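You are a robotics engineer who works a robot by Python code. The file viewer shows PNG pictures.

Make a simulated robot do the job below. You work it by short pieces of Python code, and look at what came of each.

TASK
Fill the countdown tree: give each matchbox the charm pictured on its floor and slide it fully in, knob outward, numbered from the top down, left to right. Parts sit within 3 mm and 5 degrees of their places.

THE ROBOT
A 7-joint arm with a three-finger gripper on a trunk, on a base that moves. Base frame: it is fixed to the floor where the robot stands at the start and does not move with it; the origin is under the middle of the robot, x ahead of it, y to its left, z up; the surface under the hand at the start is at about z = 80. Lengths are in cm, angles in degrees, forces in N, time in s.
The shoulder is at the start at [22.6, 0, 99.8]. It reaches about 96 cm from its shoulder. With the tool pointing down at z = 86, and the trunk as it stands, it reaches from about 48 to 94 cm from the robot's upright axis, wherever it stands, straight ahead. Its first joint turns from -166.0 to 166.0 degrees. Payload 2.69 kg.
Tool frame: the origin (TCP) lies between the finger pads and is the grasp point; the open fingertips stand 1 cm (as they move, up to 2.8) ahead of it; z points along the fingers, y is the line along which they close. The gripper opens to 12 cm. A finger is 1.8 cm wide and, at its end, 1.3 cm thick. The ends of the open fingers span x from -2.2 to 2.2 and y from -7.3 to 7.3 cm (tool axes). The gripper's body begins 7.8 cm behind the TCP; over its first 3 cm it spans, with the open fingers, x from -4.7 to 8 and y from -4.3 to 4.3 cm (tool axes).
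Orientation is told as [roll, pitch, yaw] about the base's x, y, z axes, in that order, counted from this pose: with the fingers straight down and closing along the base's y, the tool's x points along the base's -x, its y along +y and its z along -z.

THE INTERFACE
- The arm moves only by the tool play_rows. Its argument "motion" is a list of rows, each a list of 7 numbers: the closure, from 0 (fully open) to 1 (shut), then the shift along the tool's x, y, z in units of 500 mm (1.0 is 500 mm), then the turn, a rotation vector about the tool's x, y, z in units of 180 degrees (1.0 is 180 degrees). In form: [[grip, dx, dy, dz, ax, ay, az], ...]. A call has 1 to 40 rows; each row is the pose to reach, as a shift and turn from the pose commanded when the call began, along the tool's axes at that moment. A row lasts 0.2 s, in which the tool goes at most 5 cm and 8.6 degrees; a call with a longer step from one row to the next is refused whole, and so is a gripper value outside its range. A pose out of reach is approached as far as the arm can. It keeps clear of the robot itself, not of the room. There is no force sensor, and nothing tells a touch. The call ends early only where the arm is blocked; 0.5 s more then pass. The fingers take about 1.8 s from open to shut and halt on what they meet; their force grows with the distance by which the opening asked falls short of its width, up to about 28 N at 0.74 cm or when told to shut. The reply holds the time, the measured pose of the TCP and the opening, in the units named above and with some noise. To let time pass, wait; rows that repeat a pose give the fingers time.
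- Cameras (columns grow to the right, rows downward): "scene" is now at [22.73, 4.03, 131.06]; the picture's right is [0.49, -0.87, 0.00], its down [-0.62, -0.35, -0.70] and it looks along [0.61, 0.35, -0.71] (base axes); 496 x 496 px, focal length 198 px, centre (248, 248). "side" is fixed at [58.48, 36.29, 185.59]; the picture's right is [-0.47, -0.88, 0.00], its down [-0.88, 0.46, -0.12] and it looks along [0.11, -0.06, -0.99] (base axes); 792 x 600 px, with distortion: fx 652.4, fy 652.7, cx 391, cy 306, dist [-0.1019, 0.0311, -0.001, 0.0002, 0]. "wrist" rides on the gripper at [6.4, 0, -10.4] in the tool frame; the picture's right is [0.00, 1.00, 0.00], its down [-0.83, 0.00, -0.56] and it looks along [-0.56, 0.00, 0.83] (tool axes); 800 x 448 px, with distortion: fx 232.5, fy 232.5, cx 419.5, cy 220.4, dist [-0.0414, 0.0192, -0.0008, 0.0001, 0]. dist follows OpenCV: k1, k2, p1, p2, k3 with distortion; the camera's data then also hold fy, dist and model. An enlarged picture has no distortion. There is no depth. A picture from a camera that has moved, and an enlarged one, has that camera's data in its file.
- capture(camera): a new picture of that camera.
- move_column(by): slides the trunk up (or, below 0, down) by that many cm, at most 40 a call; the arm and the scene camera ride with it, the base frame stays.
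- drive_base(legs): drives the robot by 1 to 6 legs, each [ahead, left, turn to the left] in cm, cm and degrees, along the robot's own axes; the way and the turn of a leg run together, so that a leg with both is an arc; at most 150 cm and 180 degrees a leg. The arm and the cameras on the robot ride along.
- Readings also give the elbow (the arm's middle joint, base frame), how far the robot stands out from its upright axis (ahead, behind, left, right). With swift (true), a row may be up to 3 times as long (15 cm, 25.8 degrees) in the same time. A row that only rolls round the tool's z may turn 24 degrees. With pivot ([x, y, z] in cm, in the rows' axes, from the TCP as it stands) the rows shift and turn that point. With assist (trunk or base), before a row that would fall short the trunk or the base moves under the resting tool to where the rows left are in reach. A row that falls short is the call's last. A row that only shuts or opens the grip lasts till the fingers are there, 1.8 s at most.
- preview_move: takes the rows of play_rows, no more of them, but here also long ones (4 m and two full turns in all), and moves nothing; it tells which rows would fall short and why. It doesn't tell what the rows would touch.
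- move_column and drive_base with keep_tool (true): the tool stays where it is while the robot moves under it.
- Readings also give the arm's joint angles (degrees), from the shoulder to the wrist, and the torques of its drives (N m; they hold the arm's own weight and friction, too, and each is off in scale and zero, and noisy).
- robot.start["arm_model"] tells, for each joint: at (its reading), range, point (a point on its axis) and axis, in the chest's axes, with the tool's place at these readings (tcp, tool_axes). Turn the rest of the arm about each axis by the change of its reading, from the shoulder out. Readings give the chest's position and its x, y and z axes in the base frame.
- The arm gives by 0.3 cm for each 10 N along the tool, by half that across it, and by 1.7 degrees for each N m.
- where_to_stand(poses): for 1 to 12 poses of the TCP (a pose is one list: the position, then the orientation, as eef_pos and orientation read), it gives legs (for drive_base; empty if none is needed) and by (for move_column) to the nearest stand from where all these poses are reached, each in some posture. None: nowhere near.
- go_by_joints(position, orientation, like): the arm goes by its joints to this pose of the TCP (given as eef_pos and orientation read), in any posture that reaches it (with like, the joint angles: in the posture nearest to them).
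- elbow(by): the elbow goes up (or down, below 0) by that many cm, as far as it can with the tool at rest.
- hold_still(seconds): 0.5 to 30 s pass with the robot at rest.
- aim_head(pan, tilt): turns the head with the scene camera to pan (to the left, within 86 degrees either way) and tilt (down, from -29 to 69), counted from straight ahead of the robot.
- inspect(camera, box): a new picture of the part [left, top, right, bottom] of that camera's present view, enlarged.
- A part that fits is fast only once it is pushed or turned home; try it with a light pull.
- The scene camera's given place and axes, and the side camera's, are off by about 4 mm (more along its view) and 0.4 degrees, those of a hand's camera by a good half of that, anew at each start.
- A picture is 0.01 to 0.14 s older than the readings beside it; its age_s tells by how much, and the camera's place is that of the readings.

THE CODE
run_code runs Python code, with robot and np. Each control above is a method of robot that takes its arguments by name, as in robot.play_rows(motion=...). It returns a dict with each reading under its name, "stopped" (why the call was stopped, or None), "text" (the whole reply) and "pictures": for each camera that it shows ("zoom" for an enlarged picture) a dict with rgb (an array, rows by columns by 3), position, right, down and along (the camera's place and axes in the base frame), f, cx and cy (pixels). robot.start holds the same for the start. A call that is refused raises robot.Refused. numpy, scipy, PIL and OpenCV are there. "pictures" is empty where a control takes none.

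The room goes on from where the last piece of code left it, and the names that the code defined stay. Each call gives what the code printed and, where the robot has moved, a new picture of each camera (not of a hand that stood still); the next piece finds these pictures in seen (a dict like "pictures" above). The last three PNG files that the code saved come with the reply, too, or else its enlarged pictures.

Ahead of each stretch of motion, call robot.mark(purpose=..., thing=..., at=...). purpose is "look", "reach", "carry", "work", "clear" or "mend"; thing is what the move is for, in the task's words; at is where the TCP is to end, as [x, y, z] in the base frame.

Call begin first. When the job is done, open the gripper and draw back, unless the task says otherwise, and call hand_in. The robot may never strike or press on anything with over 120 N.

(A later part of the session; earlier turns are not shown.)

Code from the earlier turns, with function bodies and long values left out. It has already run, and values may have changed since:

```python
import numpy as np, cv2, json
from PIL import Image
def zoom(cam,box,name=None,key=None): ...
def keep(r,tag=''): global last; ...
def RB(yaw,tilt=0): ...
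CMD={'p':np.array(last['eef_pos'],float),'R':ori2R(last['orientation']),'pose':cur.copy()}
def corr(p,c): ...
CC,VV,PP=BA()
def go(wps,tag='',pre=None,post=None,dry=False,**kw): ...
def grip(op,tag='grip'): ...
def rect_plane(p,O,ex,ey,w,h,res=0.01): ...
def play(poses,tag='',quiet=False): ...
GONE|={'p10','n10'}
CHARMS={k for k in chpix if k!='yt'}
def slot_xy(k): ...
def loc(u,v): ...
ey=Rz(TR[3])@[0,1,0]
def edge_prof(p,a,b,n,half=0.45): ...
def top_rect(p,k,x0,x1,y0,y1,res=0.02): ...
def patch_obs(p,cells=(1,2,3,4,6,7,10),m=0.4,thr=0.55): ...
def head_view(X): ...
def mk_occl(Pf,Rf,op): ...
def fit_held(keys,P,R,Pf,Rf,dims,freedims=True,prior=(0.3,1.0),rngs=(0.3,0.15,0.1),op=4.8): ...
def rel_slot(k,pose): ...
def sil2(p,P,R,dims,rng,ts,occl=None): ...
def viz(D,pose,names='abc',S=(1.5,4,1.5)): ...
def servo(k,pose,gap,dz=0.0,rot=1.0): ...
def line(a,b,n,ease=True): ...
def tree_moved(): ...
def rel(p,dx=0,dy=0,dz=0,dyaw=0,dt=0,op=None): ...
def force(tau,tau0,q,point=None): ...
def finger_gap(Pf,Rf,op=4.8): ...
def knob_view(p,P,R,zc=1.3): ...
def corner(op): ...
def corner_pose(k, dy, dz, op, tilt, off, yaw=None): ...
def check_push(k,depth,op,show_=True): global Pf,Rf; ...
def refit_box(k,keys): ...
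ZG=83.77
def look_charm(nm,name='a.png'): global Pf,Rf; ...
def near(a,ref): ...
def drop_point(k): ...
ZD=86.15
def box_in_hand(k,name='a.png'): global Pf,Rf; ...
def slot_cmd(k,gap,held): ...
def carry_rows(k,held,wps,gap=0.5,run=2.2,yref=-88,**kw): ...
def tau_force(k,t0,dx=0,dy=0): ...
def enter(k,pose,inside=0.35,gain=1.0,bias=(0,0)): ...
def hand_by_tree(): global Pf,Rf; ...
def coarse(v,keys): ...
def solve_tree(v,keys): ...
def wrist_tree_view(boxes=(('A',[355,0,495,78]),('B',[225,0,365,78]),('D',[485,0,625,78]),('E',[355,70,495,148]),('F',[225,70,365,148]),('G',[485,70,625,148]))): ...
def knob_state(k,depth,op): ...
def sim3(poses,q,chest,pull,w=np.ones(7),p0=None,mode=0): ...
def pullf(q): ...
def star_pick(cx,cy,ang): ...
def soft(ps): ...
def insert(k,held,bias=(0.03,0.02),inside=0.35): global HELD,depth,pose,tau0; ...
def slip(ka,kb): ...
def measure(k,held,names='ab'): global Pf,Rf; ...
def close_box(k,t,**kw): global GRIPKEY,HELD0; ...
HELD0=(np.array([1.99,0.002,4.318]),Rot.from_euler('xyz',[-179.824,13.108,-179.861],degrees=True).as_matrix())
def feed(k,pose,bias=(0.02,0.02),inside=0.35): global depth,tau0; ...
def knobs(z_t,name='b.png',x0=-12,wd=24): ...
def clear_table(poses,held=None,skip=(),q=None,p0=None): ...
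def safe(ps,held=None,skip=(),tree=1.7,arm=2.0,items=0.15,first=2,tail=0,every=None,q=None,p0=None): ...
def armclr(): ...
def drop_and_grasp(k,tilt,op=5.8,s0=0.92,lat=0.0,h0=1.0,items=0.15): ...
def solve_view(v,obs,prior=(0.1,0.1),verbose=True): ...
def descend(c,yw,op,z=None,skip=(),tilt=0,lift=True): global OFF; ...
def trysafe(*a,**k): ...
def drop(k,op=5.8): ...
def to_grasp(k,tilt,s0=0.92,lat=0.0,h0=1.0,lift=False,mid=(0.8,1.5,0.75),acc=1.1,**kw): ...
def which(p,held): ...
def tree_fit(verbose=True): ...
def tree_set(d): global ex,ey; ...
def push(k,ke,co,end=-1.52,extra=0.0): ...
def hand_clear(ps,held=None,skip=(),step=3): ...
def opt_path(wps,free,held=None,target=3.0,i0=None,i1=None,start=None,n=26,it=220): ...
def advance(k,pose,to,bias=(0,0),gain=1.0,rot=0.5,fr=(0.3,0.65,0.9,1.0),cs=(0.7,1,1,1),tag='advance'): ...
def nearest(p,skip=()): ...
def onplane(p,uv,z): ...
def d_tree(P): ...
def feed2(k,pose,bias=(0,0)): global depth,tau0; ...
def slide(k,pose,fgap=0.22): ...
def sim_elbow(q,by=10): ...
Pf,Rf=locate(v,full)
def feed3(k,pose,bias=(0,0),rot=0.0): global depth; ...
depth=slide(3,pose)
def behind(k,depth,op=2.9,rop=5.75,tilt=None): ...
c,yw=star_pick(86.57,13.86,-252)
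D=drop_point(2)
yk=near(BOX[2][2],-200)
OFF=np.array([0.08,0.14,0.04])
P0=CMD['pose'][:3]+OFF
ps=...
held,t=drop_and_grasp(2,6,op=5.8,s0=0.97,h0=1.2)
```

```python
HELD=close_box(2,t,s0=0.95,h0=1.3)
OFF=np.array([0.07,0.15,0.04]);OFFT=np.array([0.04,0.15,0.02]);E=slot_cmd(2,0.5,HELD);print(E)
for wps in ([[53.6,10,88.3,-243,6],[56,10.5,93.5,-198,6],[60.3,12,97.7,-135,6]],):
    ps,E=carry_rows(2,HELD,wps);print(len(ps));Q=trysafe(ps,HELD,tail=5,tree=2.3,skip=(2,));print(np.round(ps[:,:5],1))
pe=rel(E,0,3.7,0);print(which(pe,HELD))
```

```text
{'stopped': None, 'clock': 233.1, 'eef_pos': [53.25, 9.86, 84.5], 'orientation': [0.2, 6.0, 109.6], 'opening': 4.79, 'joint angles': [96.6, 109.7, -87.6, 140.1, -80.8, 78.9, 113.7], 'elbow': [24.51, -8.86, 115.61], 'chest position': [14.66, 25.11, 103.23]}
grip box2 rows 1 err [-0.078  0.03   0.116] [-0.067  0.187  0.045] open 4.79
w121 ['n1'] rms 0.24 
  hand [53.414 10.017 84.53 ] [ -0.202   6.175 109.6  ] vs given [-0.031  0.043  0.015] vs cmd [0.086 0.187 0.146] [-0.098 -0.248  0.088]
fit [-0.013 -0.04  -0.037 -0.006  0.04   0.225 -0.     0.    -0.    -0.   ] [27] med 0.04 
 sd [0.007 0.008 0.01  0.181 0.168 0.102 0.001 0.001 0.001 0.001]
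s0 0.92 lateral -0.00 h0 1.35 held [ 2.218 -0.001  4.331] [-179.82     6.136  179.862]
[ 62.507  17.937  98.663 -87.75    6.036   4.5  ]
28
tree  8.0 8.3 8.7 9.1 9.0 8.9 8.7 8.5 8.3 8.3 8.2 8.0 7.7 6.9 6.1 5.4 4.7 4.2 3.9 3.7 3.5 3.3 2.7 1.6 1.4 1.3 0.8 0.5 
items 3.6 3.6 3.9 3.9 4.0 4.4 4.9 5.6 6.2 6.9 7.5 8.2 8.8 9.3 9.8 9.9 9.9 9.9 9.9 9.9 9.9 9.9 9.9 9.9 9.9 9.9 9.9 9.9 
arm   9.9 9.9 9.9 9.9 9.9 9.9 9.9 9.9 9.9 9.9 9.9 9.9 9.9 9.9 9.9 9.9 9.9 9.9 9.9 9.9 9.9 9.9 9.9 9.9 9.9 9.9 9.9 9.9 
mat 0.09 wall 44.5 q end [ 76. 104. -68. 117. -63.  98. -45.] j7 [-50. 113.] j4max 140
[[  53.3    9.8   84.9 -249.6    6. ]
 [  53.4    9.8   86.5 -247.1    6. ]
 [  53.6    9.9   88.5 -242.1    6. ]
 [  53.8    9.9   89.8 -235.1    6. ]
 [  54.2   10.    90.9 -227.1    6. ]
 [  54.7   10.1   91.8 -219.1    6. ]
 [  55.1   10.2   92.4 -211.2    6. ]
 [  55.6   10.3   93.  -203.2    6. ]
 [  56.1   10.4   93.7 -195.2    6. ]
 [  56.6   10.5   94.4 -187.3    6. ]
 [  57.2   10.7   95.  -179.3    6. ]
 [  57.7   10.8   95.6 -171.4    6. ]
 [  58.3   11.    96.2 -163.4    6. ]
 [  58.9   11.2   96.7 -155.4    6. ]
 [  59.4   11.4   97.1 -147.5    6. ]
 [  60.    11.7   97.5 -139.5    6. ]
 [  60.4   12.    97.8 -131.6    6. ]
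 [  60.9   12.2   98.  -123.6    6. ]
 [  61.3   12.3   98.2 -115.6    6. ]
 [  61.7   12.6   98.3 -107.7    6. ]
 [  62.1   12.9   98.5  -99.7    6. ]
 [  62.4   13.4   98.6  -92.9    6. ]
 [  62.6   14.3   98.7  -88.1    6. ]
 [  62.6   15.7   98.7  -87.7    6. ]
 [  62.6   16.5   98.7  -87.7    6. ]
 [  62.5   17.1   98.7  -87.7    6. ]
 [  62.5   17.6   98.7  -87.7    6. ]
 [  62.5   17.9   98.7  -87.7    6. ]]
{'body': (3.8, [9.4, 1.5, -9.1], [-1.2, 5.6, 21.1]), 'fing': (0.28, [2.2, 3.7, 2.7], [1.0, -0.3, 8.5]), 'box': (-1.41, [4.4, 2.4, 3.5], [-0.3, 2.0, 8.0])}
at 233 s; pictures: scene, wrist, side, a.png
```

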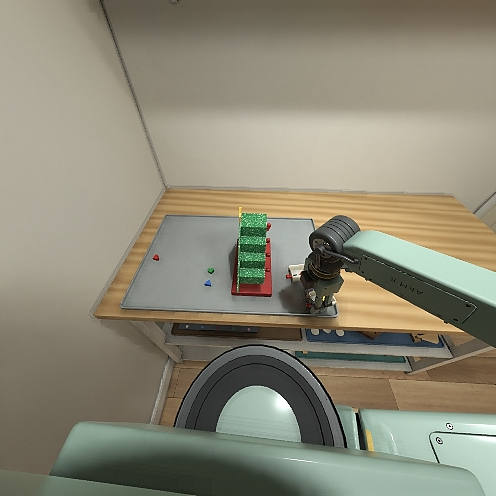

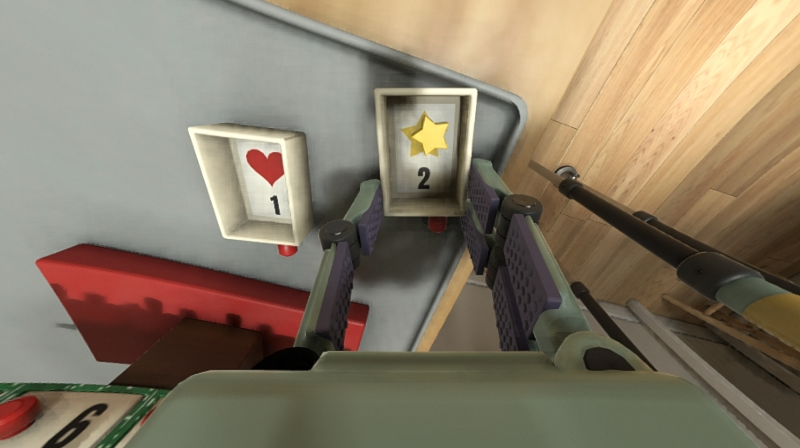

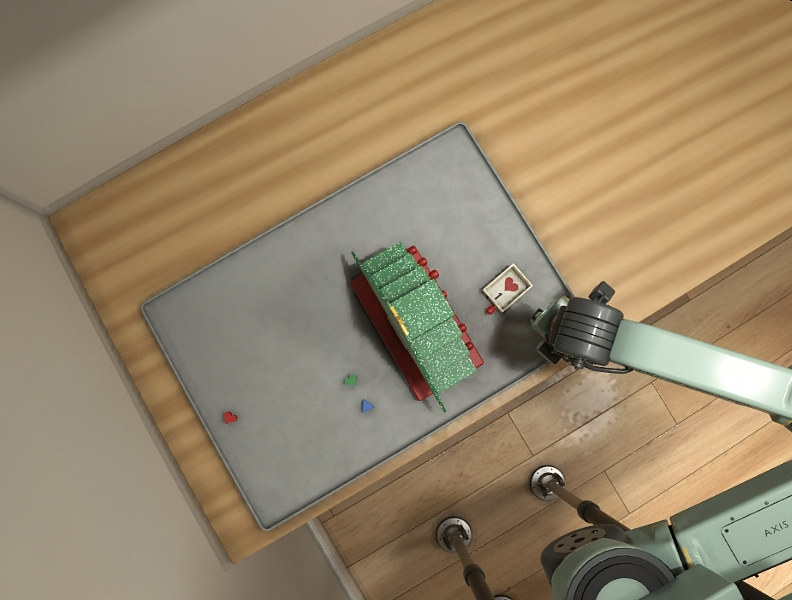

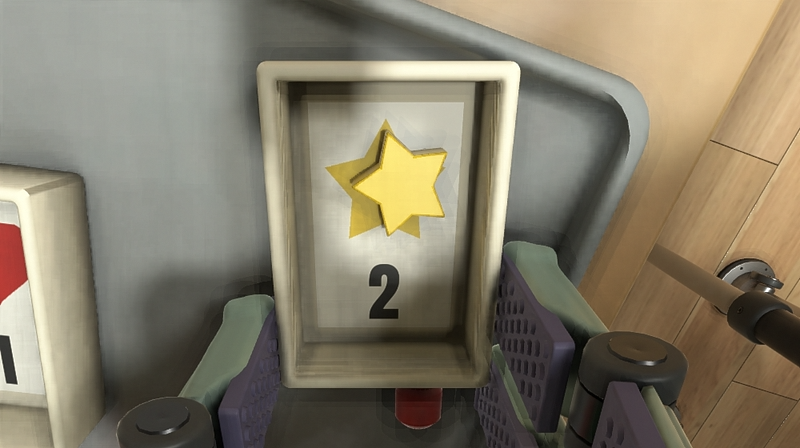

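```python
k=2
robot.mark(purpose='carry',thing='matchbox 2',at=[float(x) for x in E[:3]])
play(ps,'carry box2')
pose,HELD,v=measure(k,HELD0);b,a=rel_slot(k,pose);tree_fit()
```

```text
{'stopped': None, 'clock': 239.0, 'eef_pos': [62.57, 18.08, 98.74], 'orientation': [0.1, 5.9, -87.9], 'opening': 4.79, 'joint angles': [76.3, 105.6, -68.8, 117.2, -61.8, 96.6, -45.4], 'elbow': [35.88, -7.46, 114.14], 'chest position': [14.7, 25.13, 103.08]}
carry box2 rows 28 err [0.063 0.143 0.077] [-0.132 -0.105 -0.161] open 4.79
w122 n 76 med res 0.09
hand vs cmd [ 0.05   0.12  -0.009] slip px (number, charm) [(0.1, -0.1, 0.96), (-0.1, 0.7, 0.51)]
h123 n 32 med res 0.04
fit [-0.    -0.004  0.    -0.025  0.049 -0.021 -0.     0.     0.    -0.   ] [27, 14] med 0.13 
 sd [0.006 0.007 0.007 0.17  0.144 0.09  0.001 0.001 0.001 0.001]
head edge residuals [ 0.   -0.01  0.   -0.01  0.   -0.03  0.    0.01  0.   -0.   -0.01  0.    0.01 -0.03]
back centre [ 0.002 -0.529 -0.02 ] front centre [ 0.008 -7.129 -0.032] angles (pitch up, roll, yaw) [ 0.105 -0.034  0.054]
n 27 cells [1, 2, 3, 4, 6, 7, 10] tree moved (x,y,yaw) [0.056 0.085 0.355] med res cm 0.0012
at 239 s; pictures: scene, wrist, side, a.png, b.png
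```

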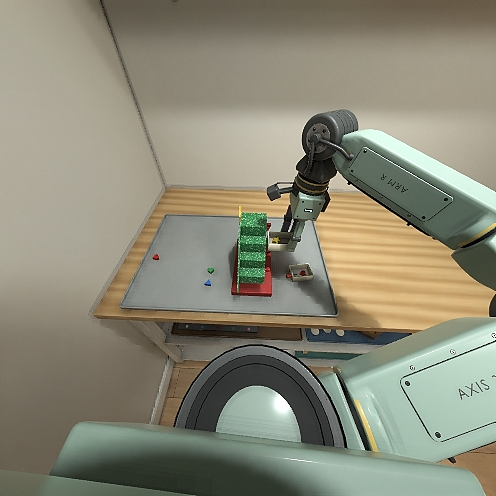

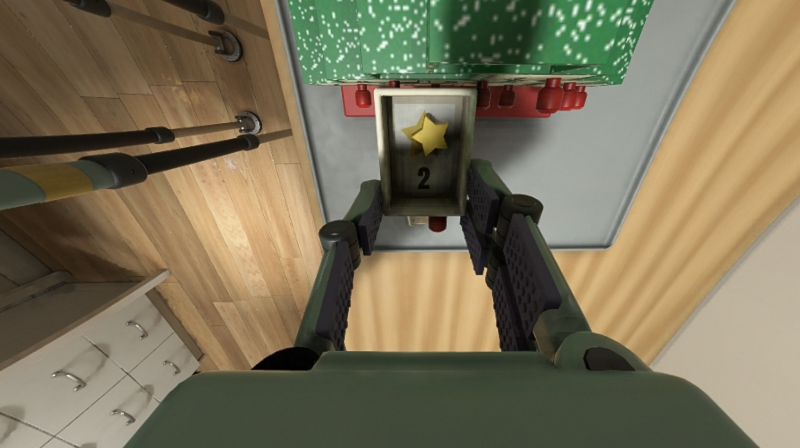

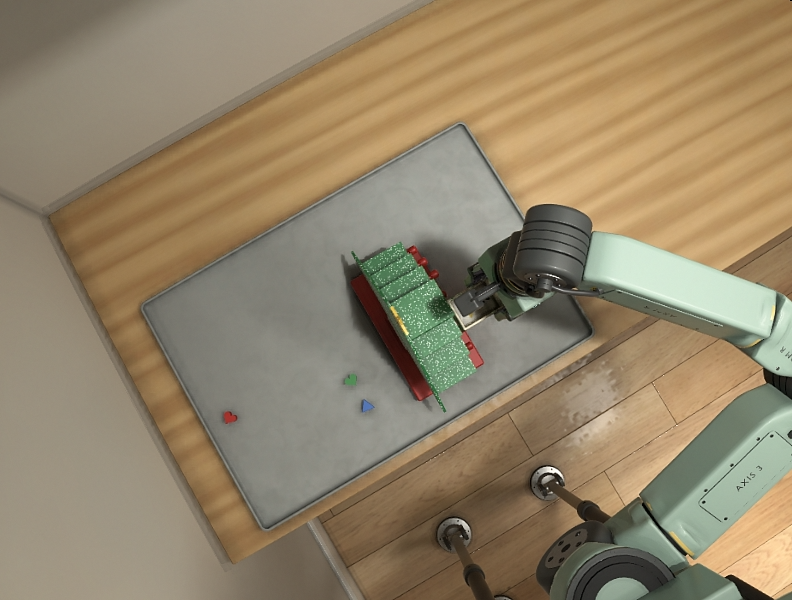

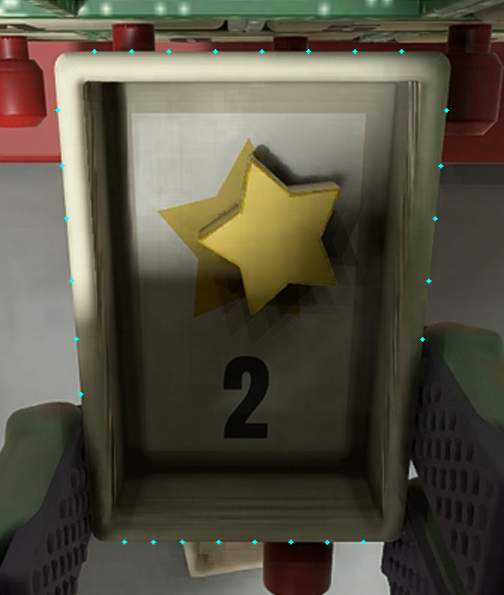

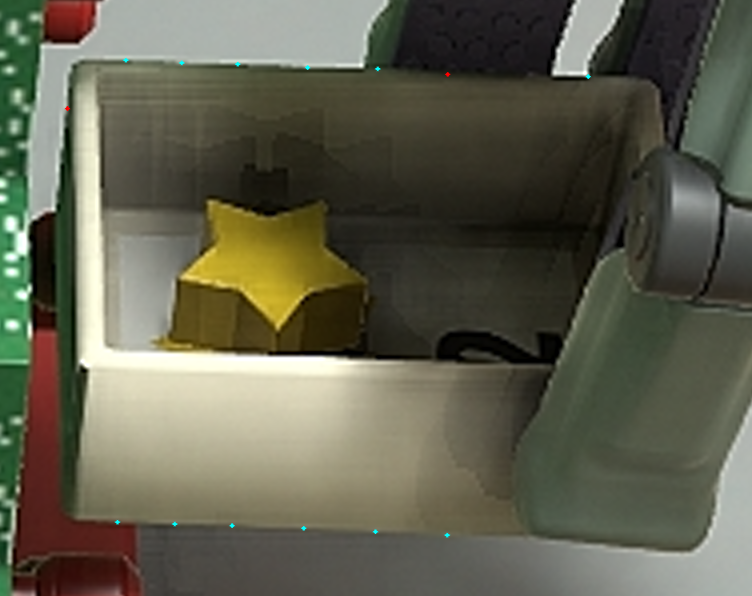

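```python
tau0=np.array(last['joint torques'])
advance(2,pose,-0.11,bias=(-0.005,0.0),rot=0.0);F=tau_force(2,tau0)
pose,H2,v=measure(2,HELD0);b,a=rel_slot(2,pose);print(Pf-CMD['p'])
```

```text
back centre [ 0.002 -0.529 -0.02 ] front centre [ 0.008 -7.129 -0.032] angles (pitch up, roll, yaw) [ 0.105 -0.034  0.054]
{'stopped': None, 'clock': 239.9, 'eef_pos': [62.57, 18.44, 98.73], 'orientation': [0.1, 5.9, -87.9], 'opening': 4.79, 'joint angles': [75.9, 105.8, -68.7, 117.3, -61.7, 96.5, -44.8], 'elbow': [36.45, -7.53, 114.13], 'chest position': [14.69, 25.13, 103.08]}
advance2 rows 4 err [0.086 0.084 0.047] [-0.132 -0.105 -0.161] open 4.79
force [0.1 0.1 0.1]
w124 n 73 med res 0.06
hand vs cmd [0.071 0.122 0.059] slip px (number, charm) [(-0.1, -0.1, 0.96), (-0.2, 0.8, 0.51)]
h125 n 32 med res 0.1
fit [-0.001 -0.004  0.001 -0.028 -0.007  0.004  0.     0.     0.    -0.   ] [25, 14] med 0.12 
 sd [0.005 0.007 0.007 0.172 0.14  0.093 0.001 0.001 0.001 0.001]
head edge residuals [ 0.   -0.    0.   -0.01  0.   -0.04 -0.03 -0.    0.    0.   -0.   -0.01 -0.    0.01]
back centre [ 0.022 -0.109  0.063] front centre [ 0.023 -6.709  0.061] angles (pitch up, roll, yaw) [ 0.019 -0.035  0.007]
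[0.071 0.122 0.059]
at 240 s; pictures: scene, wrist, side, a.png, b.png
```

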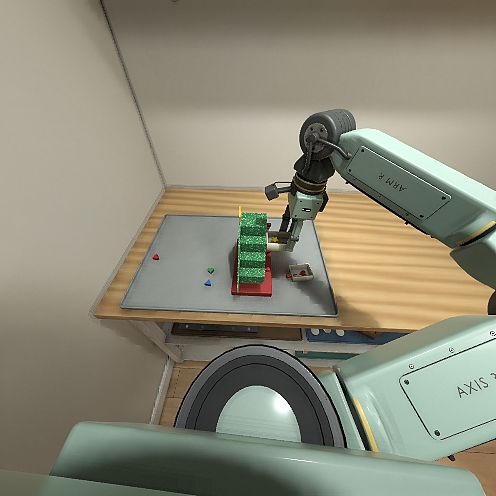

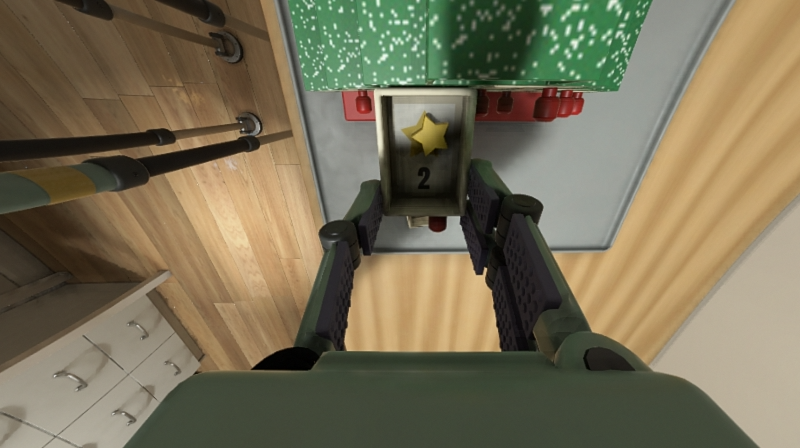

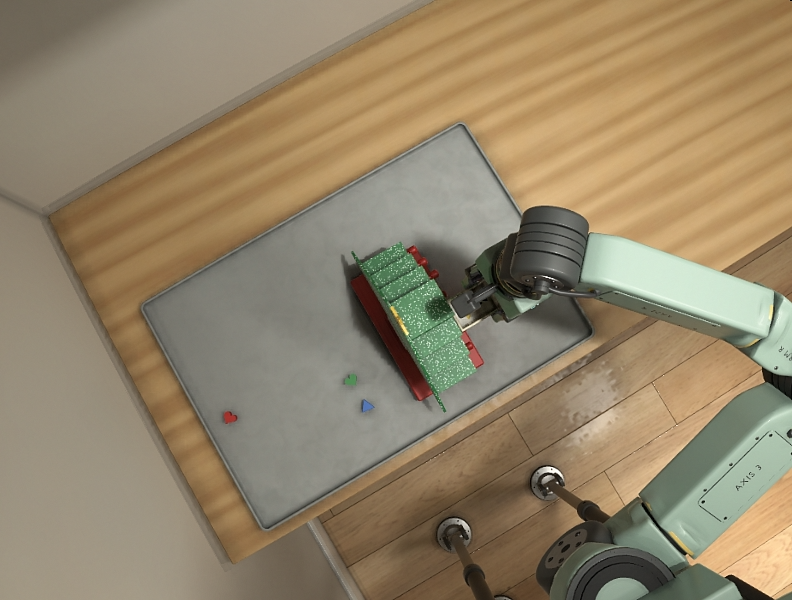

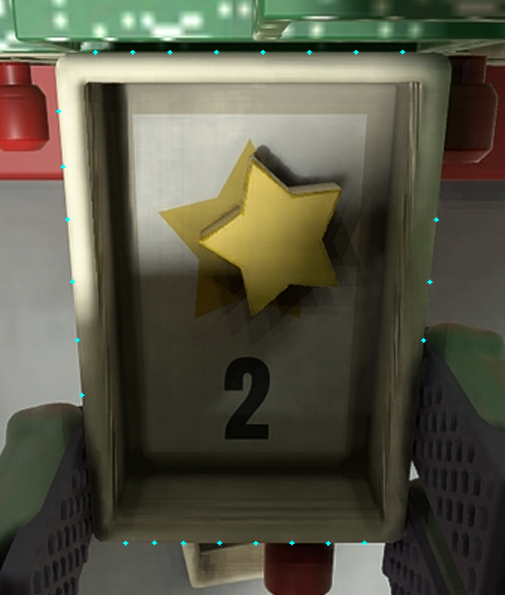

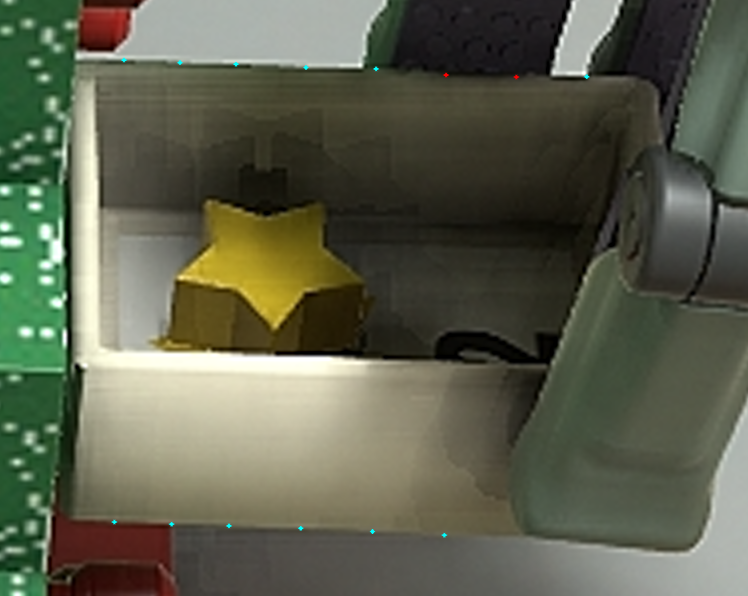

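```python
feed3(2,pose,bias=(0.01,0.035))
```

```text
back centre [ 0.022 -0.109  0.063] front centre [ 0.023 -6.709  0.061] angles (pitch up, roll, yaw) [ 0.019 -0.035  0.007]
{'stopped': None, 'clock': 241.0, 'eef_pos': [62.57, 18.68, 98.7], 'orientation': [0.1, 5.9, -87.9], 'opening': 4.79, 'joint angles': [75.5, 105.9, -68.7, 117.5, -61.6, 96.2, -44.3], 'elbow': [36.53, -6.99, 113.98], 'chest position': [14.69, 25.13, 103.08]}
enter2 rows 4 err [ 0.112 -0.044  0.045] [-0.132 -0.105 -0.161] open 4.79
force [-0.  -0.1  0.3]
w126 n 89 med res 0.08
hand vs cmd [0.066 0.14  0.031] slip px (number, charm) [(-0.1, -0.1, 0.96), (-0.2, 0.8, 0.51)]
h127 n 32 med res 0.06
fit [ 0.001 -0.005 -0.002 -0.039  0.033  0.005  0.    -0.    -0.     0.   ] [14, 9] med 0.11 
 sd [0.008 0.008 0.012 0.185 0.188 0.114 0.001 0.001 0.001 0.001]
head edge residuals [-0.03 -0.03  0.   -0.    0.   -0.01 -0.01 -0.   -0.  ]
back centre [0.001 0.275 0.007] front centre [ 0.006 -6.325 -0.   ] angles (pitch up, roll, yaw) [ 0.057 -0.018  0.04 ]
back centre [0.001 0.275 0.007] front centre [ 0.006 -6.325 -0.   ] angles (pitch up, roll, yaw) [ 0.057 -0.018  0.04 ]
{'stopped': None, 'clock': 242.3, 'eef_pos': [62.34, 21.94, 98.63], 'orientation': [0.1, 5.9, -87.9], 'opening': 4.79, 'joint angles': [72.4, 107.1, -68.9, 118.9, -60.8, 94.6, -39.8], 'elbow': [38.16, -6.12, 114.78], 'chest position': [14.69, 25.13, 103.08]}
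slide2 rows 5 err [-0.015  0.222 -0.014] [-0.132 -0.105 -0.161] open 4.79
force [-0.2  0.3  0.2]
depth 3.231427124727567
n 20 cells [1, 2, 3, 4, 6, 7, 10] tree moved (x,y,yaw) [0.056 0.085 0.354] med res cm 0.0015
at 242 s; pictures: scene, wrist, side, a.png, b.png
```

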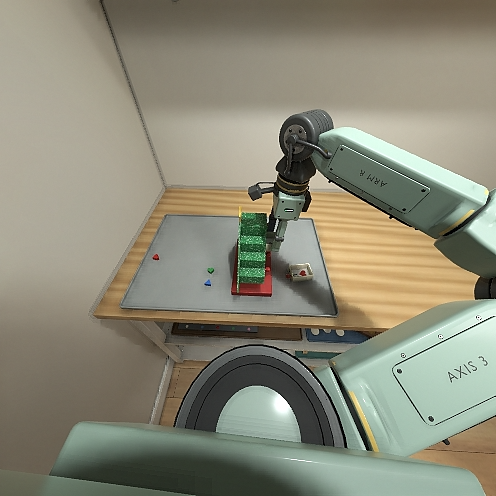

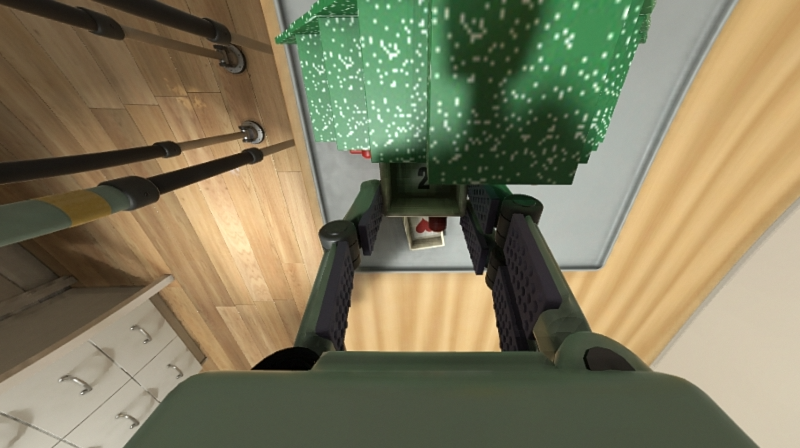

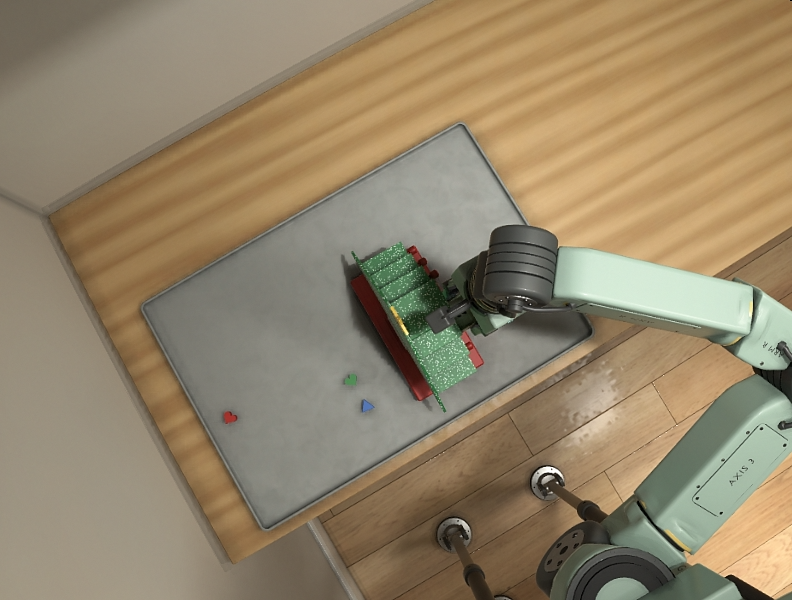

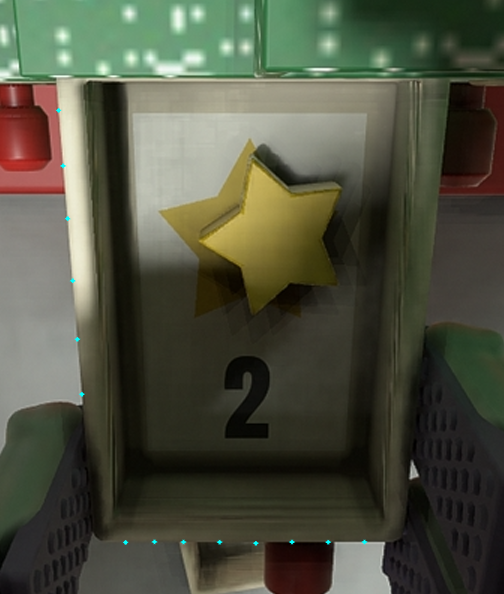

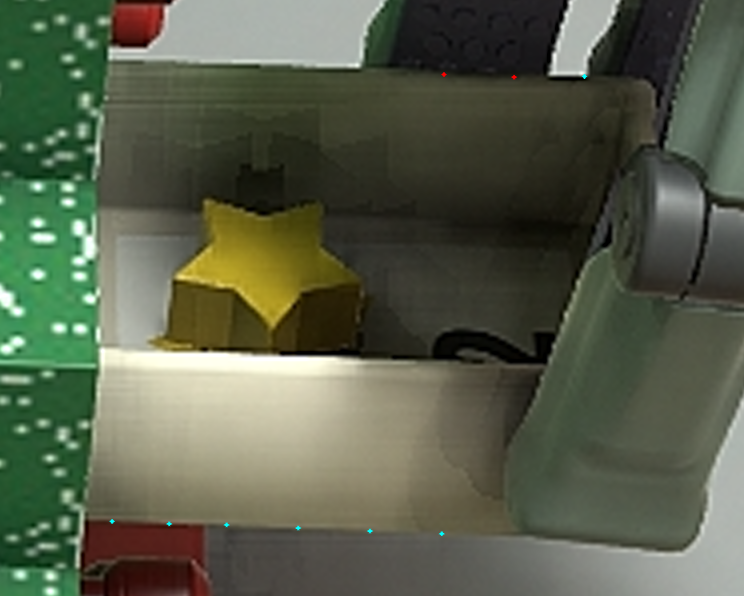

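```python
ke,co=behind(2,depth+0.05,tilt=12)
push(2,ke,co,end=-1.53,extra=0.03)
knobs(slot_xy(2)[1]);zoom('wrist',[380,80,620,214],'c.png');
```

```text
{'stopped': None, 'clock': 244.8, 'eef_pos': [61.54, 16.28, 97.37], 'orientation': [0.2, 12.0, -87.8], 'opening': 2.92, 'joint angles': [81.0, 100.3, -68.2, 118.3, -61.1, 95.8, -48.9], 'elbow': [33.41, -9.16, 110.67], 'chest position': [14.69, 25.13, 103.08]}
behind2 rows 8 err [ 0.193  0.118 -0.081] [ 0.008 -0.195 -0.092] open 2.92
w128 n 38 med res 0.05
hand vs cmd [ 0.066  0.269 -0.042]
h129 n 32 med res 0.06
fit [-0.106 -0.04  -0.001  0.138  0.028  0.055 -0.     0.     0.    -0.   ] [20, 11] med 0.2 
 sd [0.004 0.019 0.018 0.502 0.227 0.101 0.001 0.001 0.001 0.001]
knob end [ 0.862 -4.829 -0.163] corner [ 0.948 -5.338 -0.731]
nominal corner [ 0.899 -5.459 -0.64 ]
{'stopped': None, 'clock': 246.7, 'eef_pos': [61.16, 20.11, 97.71], 'orientation': [0.2, 11.8, -87.9], 'opening': 2.92, 'joint angles': [77.4, 101.9, -67.8, 120.4, -60.0, 93.6, -43.1], 'elbow': [35.36, -8.38, 111.7], 'chest position': [14.69, 25.11, 103.08]}
push2 rows 8 err [0.002 0.024 0.016] [-0.192 -0.203 -0.192] open 2.92
force [-1.1 -2.8  0.7]
w130 n 121 med res 0.07
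hand vs cmd [0.084 0.142 0.012]
corner [ 0.925 -1.542 -0.437]
n 23 cells [1, 2, 3, 4, 6, 7, 10] tree moved (x,y,yaw) [0.056 0.086 0.35 ] med res cm 0.0012
at 247 s; pictures: scene, wrist, side, a.png, b.png, c.png
```

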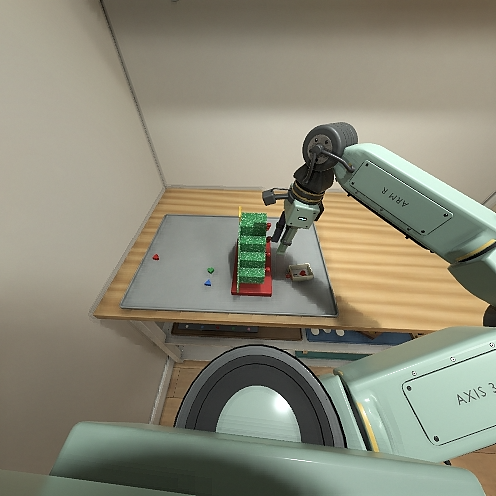

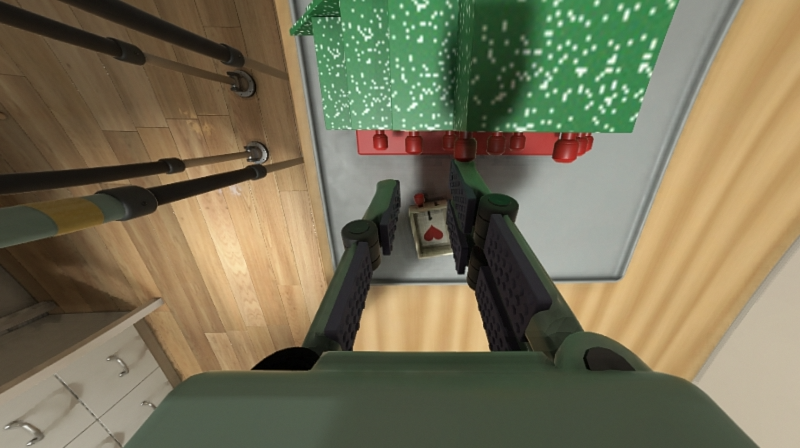

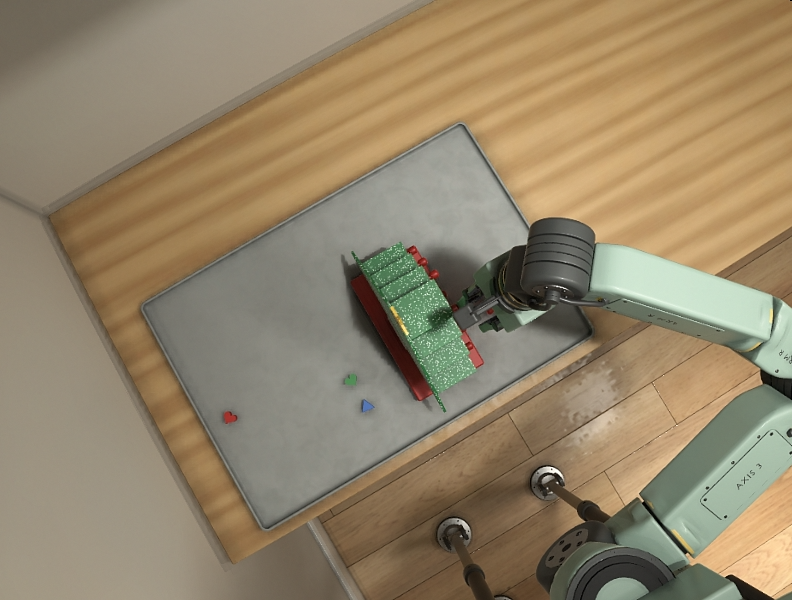

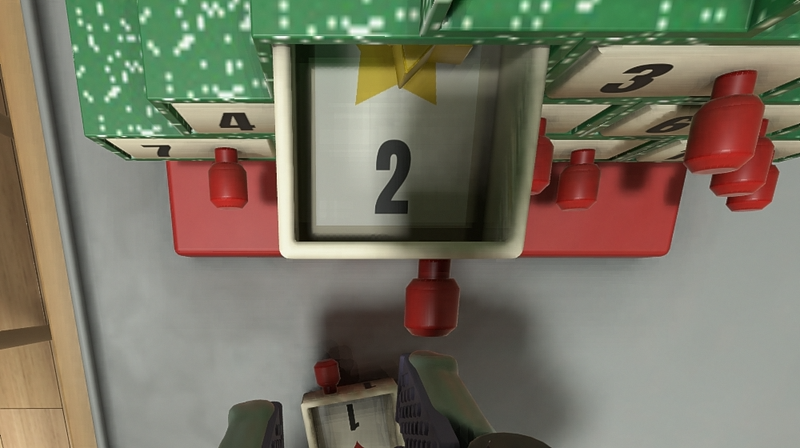

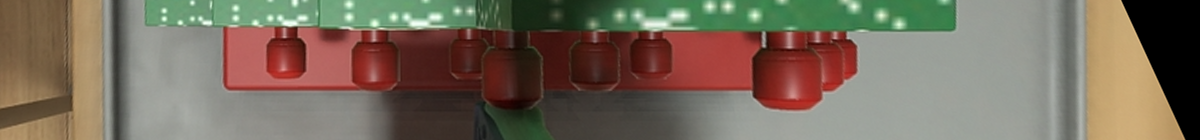

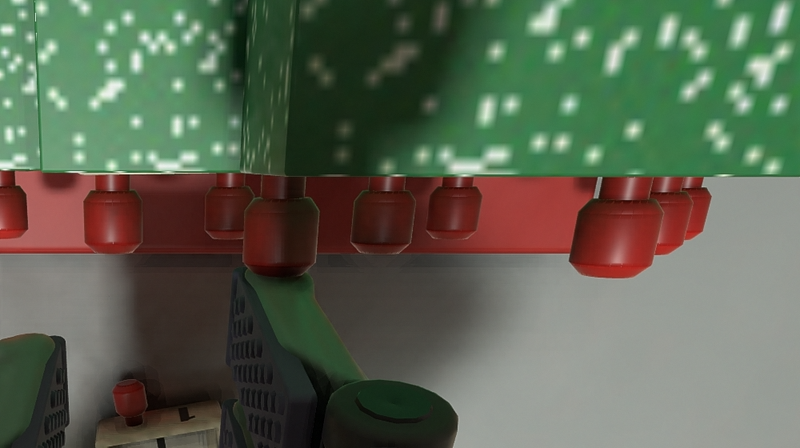

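```python
pz=corr(zoom('side',[175,385,275,460],'a.png'),CC['s'])
I=rect_plane(pz,np.array([65.45+4,61.22+5,81.5]),np.array([0,-1,0.]),np.array([-1,0,0.]),9,8,0.01)
im=Image.fromarray(I);from PIL import ImageDraw
dr=ImageDraw.Draw(im)
def px(P): return ((61.22+5-P[1])/0.01,(65.45+4-P[0])/0.01)
c=np.array([65.33,61.35]);yw=-147
for op in (2.6,):
    R=RB(yw,0)
    for (x0,x1,y0,y1) in((-0.9,0.9,-op/2-1.3,-op/2),(0.4,2.2,op/2,op/2+1.3),(-2.2,-0.4,op/2,op/2+1.3)):
        dr.polygon([px(np.r_[c,0]+R@[a_,b_,0]) for a_,b_ in((x0,y0),(x1,y0),(x1,y1),(x0,y1))],outline=(0,0,255))
im.save('b.png')
```

```text
at 247 s; pictures: a.png, b.png
```

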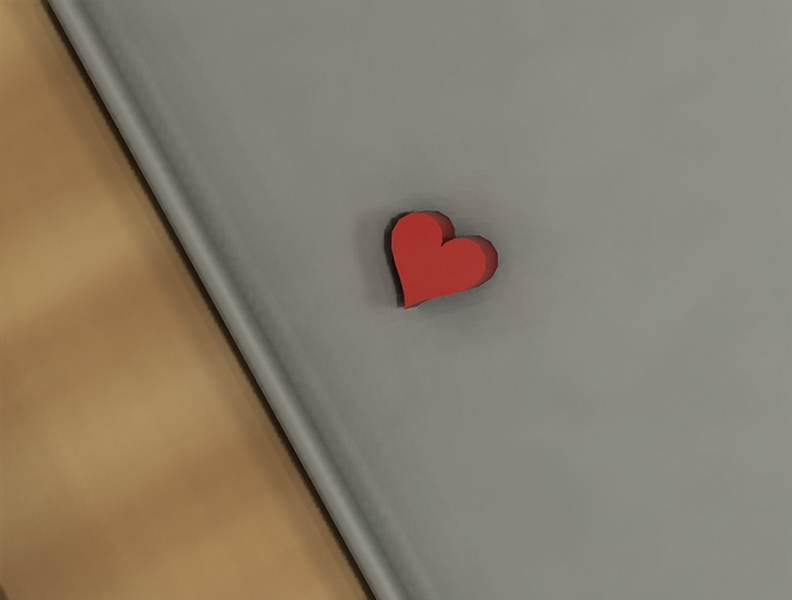

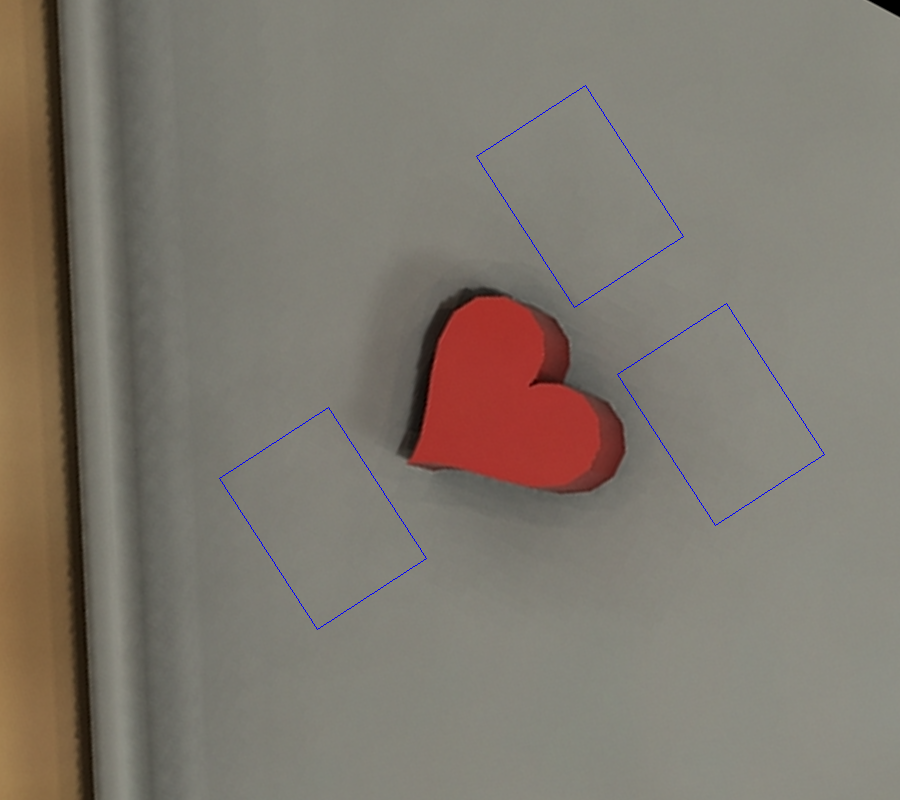

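```python
OFF=np.array([0.04,0.14,0.04]);p0=CMD['pose'].copy();P0=p0[:3]+OFF
for wps in ([[*(P0-2*ey+[0,0,0.7]),p0[3],11,2.9],[57.5,17.5,102.5,-97,8,2.9],[54.8,28,106.8,-115,3,2.8],[59.5,46,102.5,-136,0,2.7],[*c,95,yw,0,2.7]],
            [[*(P0-2*ey+[0,0,0.7]),p0[3],11,2.9],[57,17.8,102,-97,8,2.9],[54,28,105.5,-115,3,2.8],[59,46,102,-136,0,2.7],[*c,94,yw,0,2.7]],):
    ps=soft(go(wps,dry=True,acc=1.2));print(len(ps));Q=trysafe(ps,first=3,tree=2.3)
    if Q is not None:
        E=np.r_[np.array([c[0],c[1],ZG])-OFF,yw,0,2.7];pa=ps[-1];p1=np.array([pa+t*(E-pa) for t in(0.13,0.42,0.72,0.91,0.98,1.0)]);trysafe(p1,skip=('rh',),p0=pa,q=sim_elbow(Q[-1]))
```

```text
18
tree  -0.0 1.0 2.3 4.4 4.2 4.3 4.1 3.7 4.1 5.7 8.9 9.9 9.9 9.9 9.9 9.9 9.9 9.9 
items 9.9 9.9 9.9 9.9 9.9 9.9 9.9 9.9 9.9 9.9 9.9 9.9 9.9 9.9 9.9 9.9 9.9 9.9 
arm   9.9 9.9 9.9 9.9 9.9 9.9 9.9 9.9 9.9 9.9 9.9 9.9 9.9 7.9 5.9 4.9 4.7 4.7 
mat 11.69 wall 3.0 q end [  5. 107. -84.  89. -73.  96.  53.] j7 [-46.  53.] j4max 124
tree  9.9 9.9 9.9 9.9 9.9 9.9 
items 9.9 9.9 9.9 9.9 9.9 9.9 
arm   9.9 7.8 5.6 4.2 3.7 3.5 
mat 0.46 wall 3.0 q end [   4.  108. -101.   94.  -73.   78.   53.] j7 [48. 53.] j4max 94
18
tree  -0.0 1.0 2.1 4.1 4.4 4.6 3.7 3.5 4.0 6.0 9.5 9.9 9.9 9.9 9.9 9.9 9.9 9.9 
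items 9.9 9.9 9.9 9.9 9.9 9.9 9.9 9.9 9.9 9.9 9.9 9.9 9.9 9.9 9.9 9.9 9.7 9.7 
arm   9.9 9.9 9.9 9.9 9.9 9.9 9.9 9.9 9.9 9.9 9.9 9.9 9.8 7.7 5.6 4.6 4.4 4.3 
mat 10.69 wall 3.0 q end [  5. 107. -85.  89. -73.  95.  53.] j7 [-46.  53.] j4max 127
tree  9.9 9.9 9.9 9.9 9.9 9.9 
items 9.9 9.9 9.9 9.9 9.9 9.9 
arm   9.9 7.8 5.7 4.4 3.8 3.6 
mat 0.46 wall 3.0 q end [   4.  108. -101.   94.  -72.   78.   53.] j7 [48. 53.] j4max 94
at 247 s; pictures: none, as the robot has not moved
```

```python
pw=corr(zoom('side',[90,300,290,451],'a.png'),CC['s'])
I=rect_plane(pw,np.array([82,78,80.0]),np.array([0,-1,0.]),np.array([-1,0,0.]),18,24,0.025);Image.fromarray(I).save('b.png')
zoom('scene',[60,150,220,330],'c.png');
```

```text
at 247 s; pictures: a.png, b.png, c.png
```

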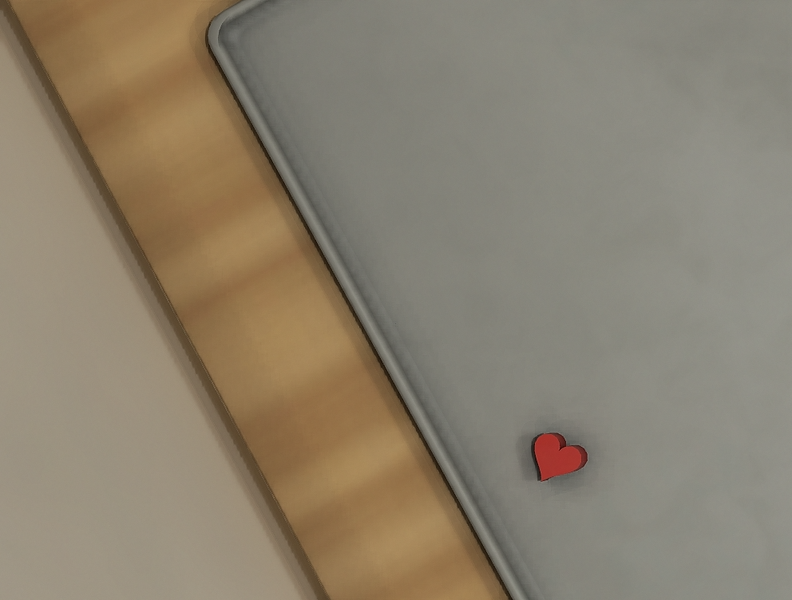

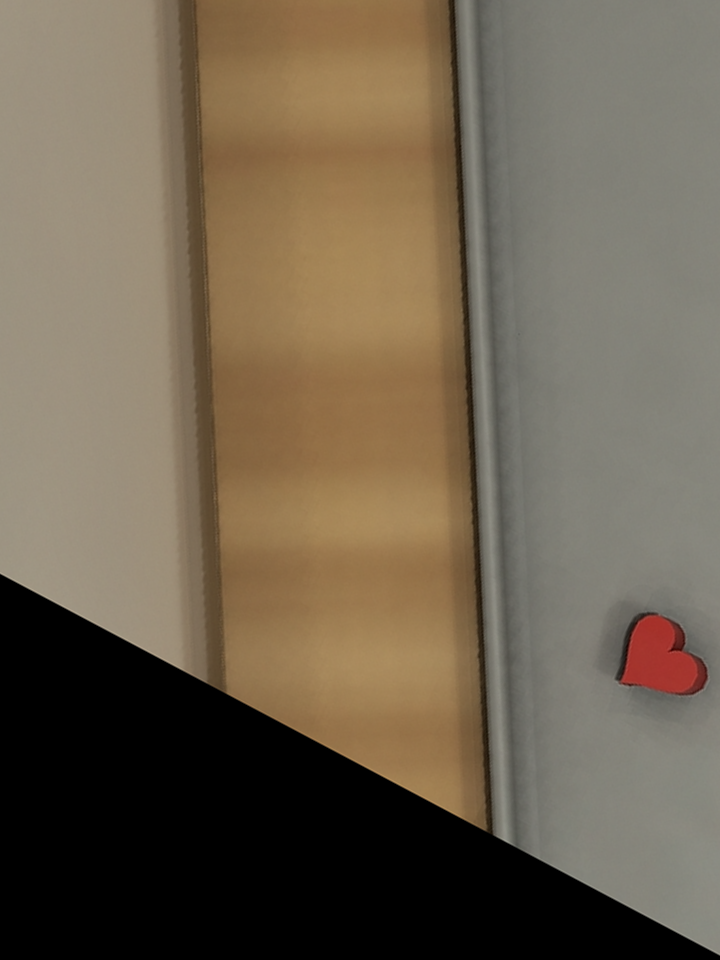

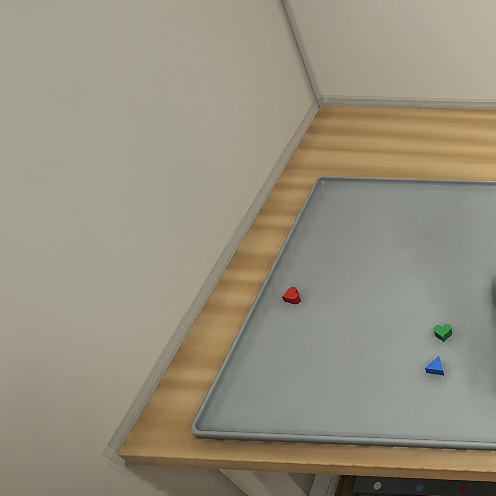

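```python
robot.mark(purpose='reach',thing='red heart charm',at=[float(c[0]),float(c[1]),ZG])
play(ps,'hover rh');armclr();look_charm('rh');print(Pf-CMD['p'])
```

```text
{'stopped': None, 'clock': 250.6, 'eef_pos': [65.31, 61.34, 93.99], 'orientation': [0.2, -0.3, -147.0], 'opening': 2.79, 'joint angles': [4.4, 108.8, -88.0, 88.5, -71.2, 92.7, 51.8], 'elbow': [59.18, 25.85, 114.96], 'chest position': [14.69, 25.18, 103.28]}
hover rh rows 18 err [0.02 0.13 0.03] [-0.331  0.143  0.001] open 2.79
arm clearance 5.4
w131 ['rh'] rms 0.62 
  hand [65.429 61.355 94.178] [   0.038    0.115 -146.991] vs given [ 0.067 -0.102  0.002] vs cmd [0.139 0.145 0.218] [ 0.031 -0.117  0.009]
charm centre in tool axes [-0.082  0.118 13.09 ] tip z 91.36331112309561
[0.139 0.145 0.218]
at 251 s; pictures: scene, wrist, side, a.png
```

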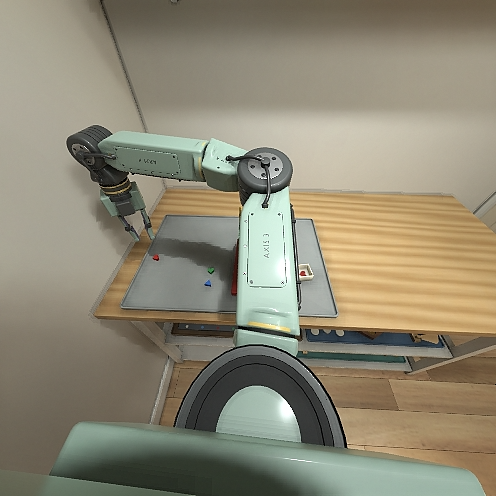

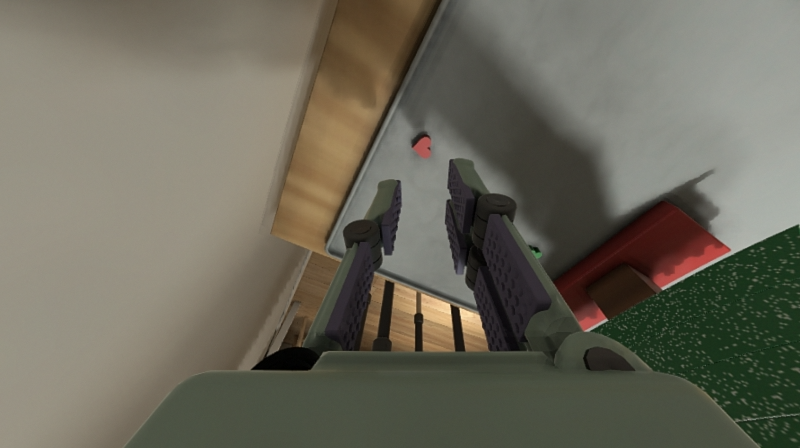

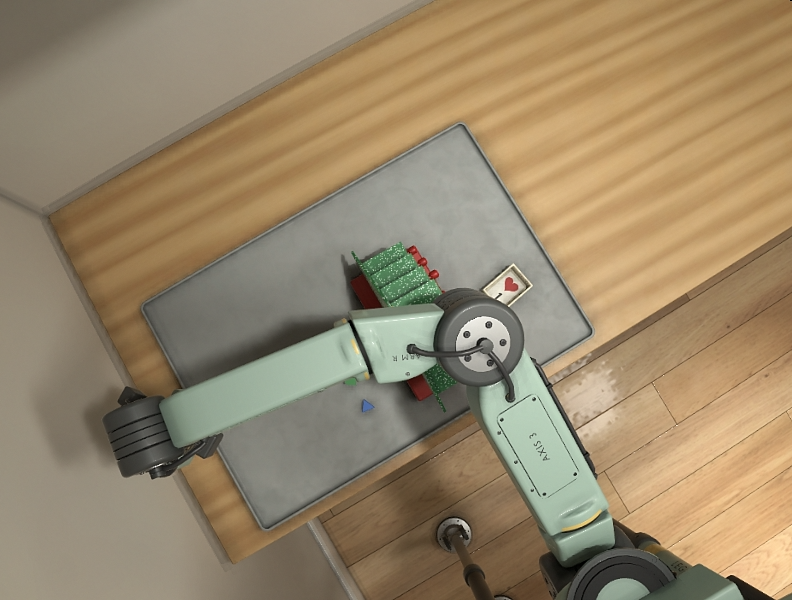

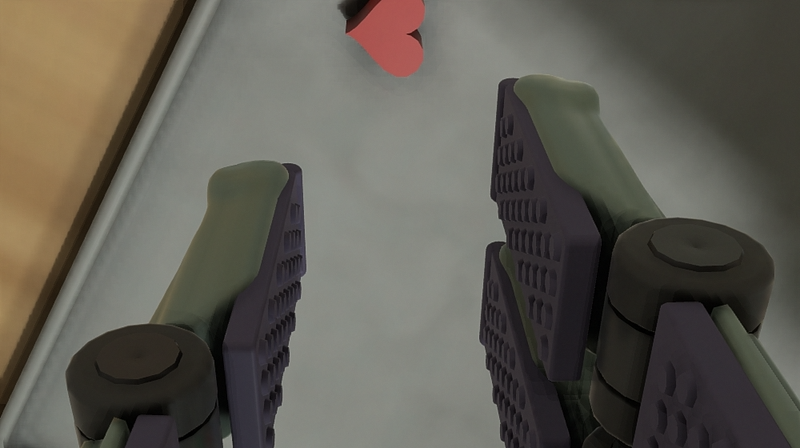

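```python
OFF=np.array([0.07,0.18,0.07])
descend(c,yw,2.7,skip=('rh',));look_charm('rh');print(Pf-CMD['p'],Rf.T@(np.r_[c,81.09]-Pf))
```

```text
{'stopped': None, 'clock': 251.8, 'eef_pos': [65.43, 61.2, 93.95], 'orientation': [0.2, -0.2, -147.0], 'opening': 2.79, 'joint angles': [2.9, 123.3, -103.7, 88.6, -55.7, 79.6, 45.3], 'elbow': [55.11, 27.11, 122.34], 'chest position': [14.7, 25.15, 102.99]}
tree  9.9 9.9 9.9 9.9 9.9 9.9 
items 9.9 9.9 9.9 9.9 9.9 9.9 
arm   9.9 7.9 5.8 4.5 3.9 3.7 
mat 0.46 wall 3.0 q end [   4.  108. -101.   94.  -72.   78.   53.] j7 [48. 53.] j4max 94
{'stopped': None, 'clock': 253.2, 'eef_pos': [65.26, 61.09, 83.82], 'orientation': [0.2, -0.3, -147.0], 'opening': 2.79, 'joint angles': [4.4, 105.6, -99.1, 93.2, -74.6, 80.6, 53.3], 'elbow': [59.88, 26.06, 112.31], 'chest position': [14.65, 25.25, 103.29]}
down rows 6 err [ 0.   -0.08  0.12] [-0.331  0.143  0.001] open 2.79
arm clearance 2.5
w132 ['rh'] rms 0.35 
  hand [65.298 61.247 83.799] [  -0.07     0.155 -147.02 ] vs given [-0.041 -0.009  0.02 ] vs cmd [0.038 0.077 0.099] [ 0.143 -0.092 -0.02 ]
charm centre in tool axes [0.105 0.11  2.712] tip z 80.98461958841894
[0.038 0.077 0.099] [ 0.076 -0.066  2.71 ]
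at 253 s; pictures: scene, wrist, side, a.png
```

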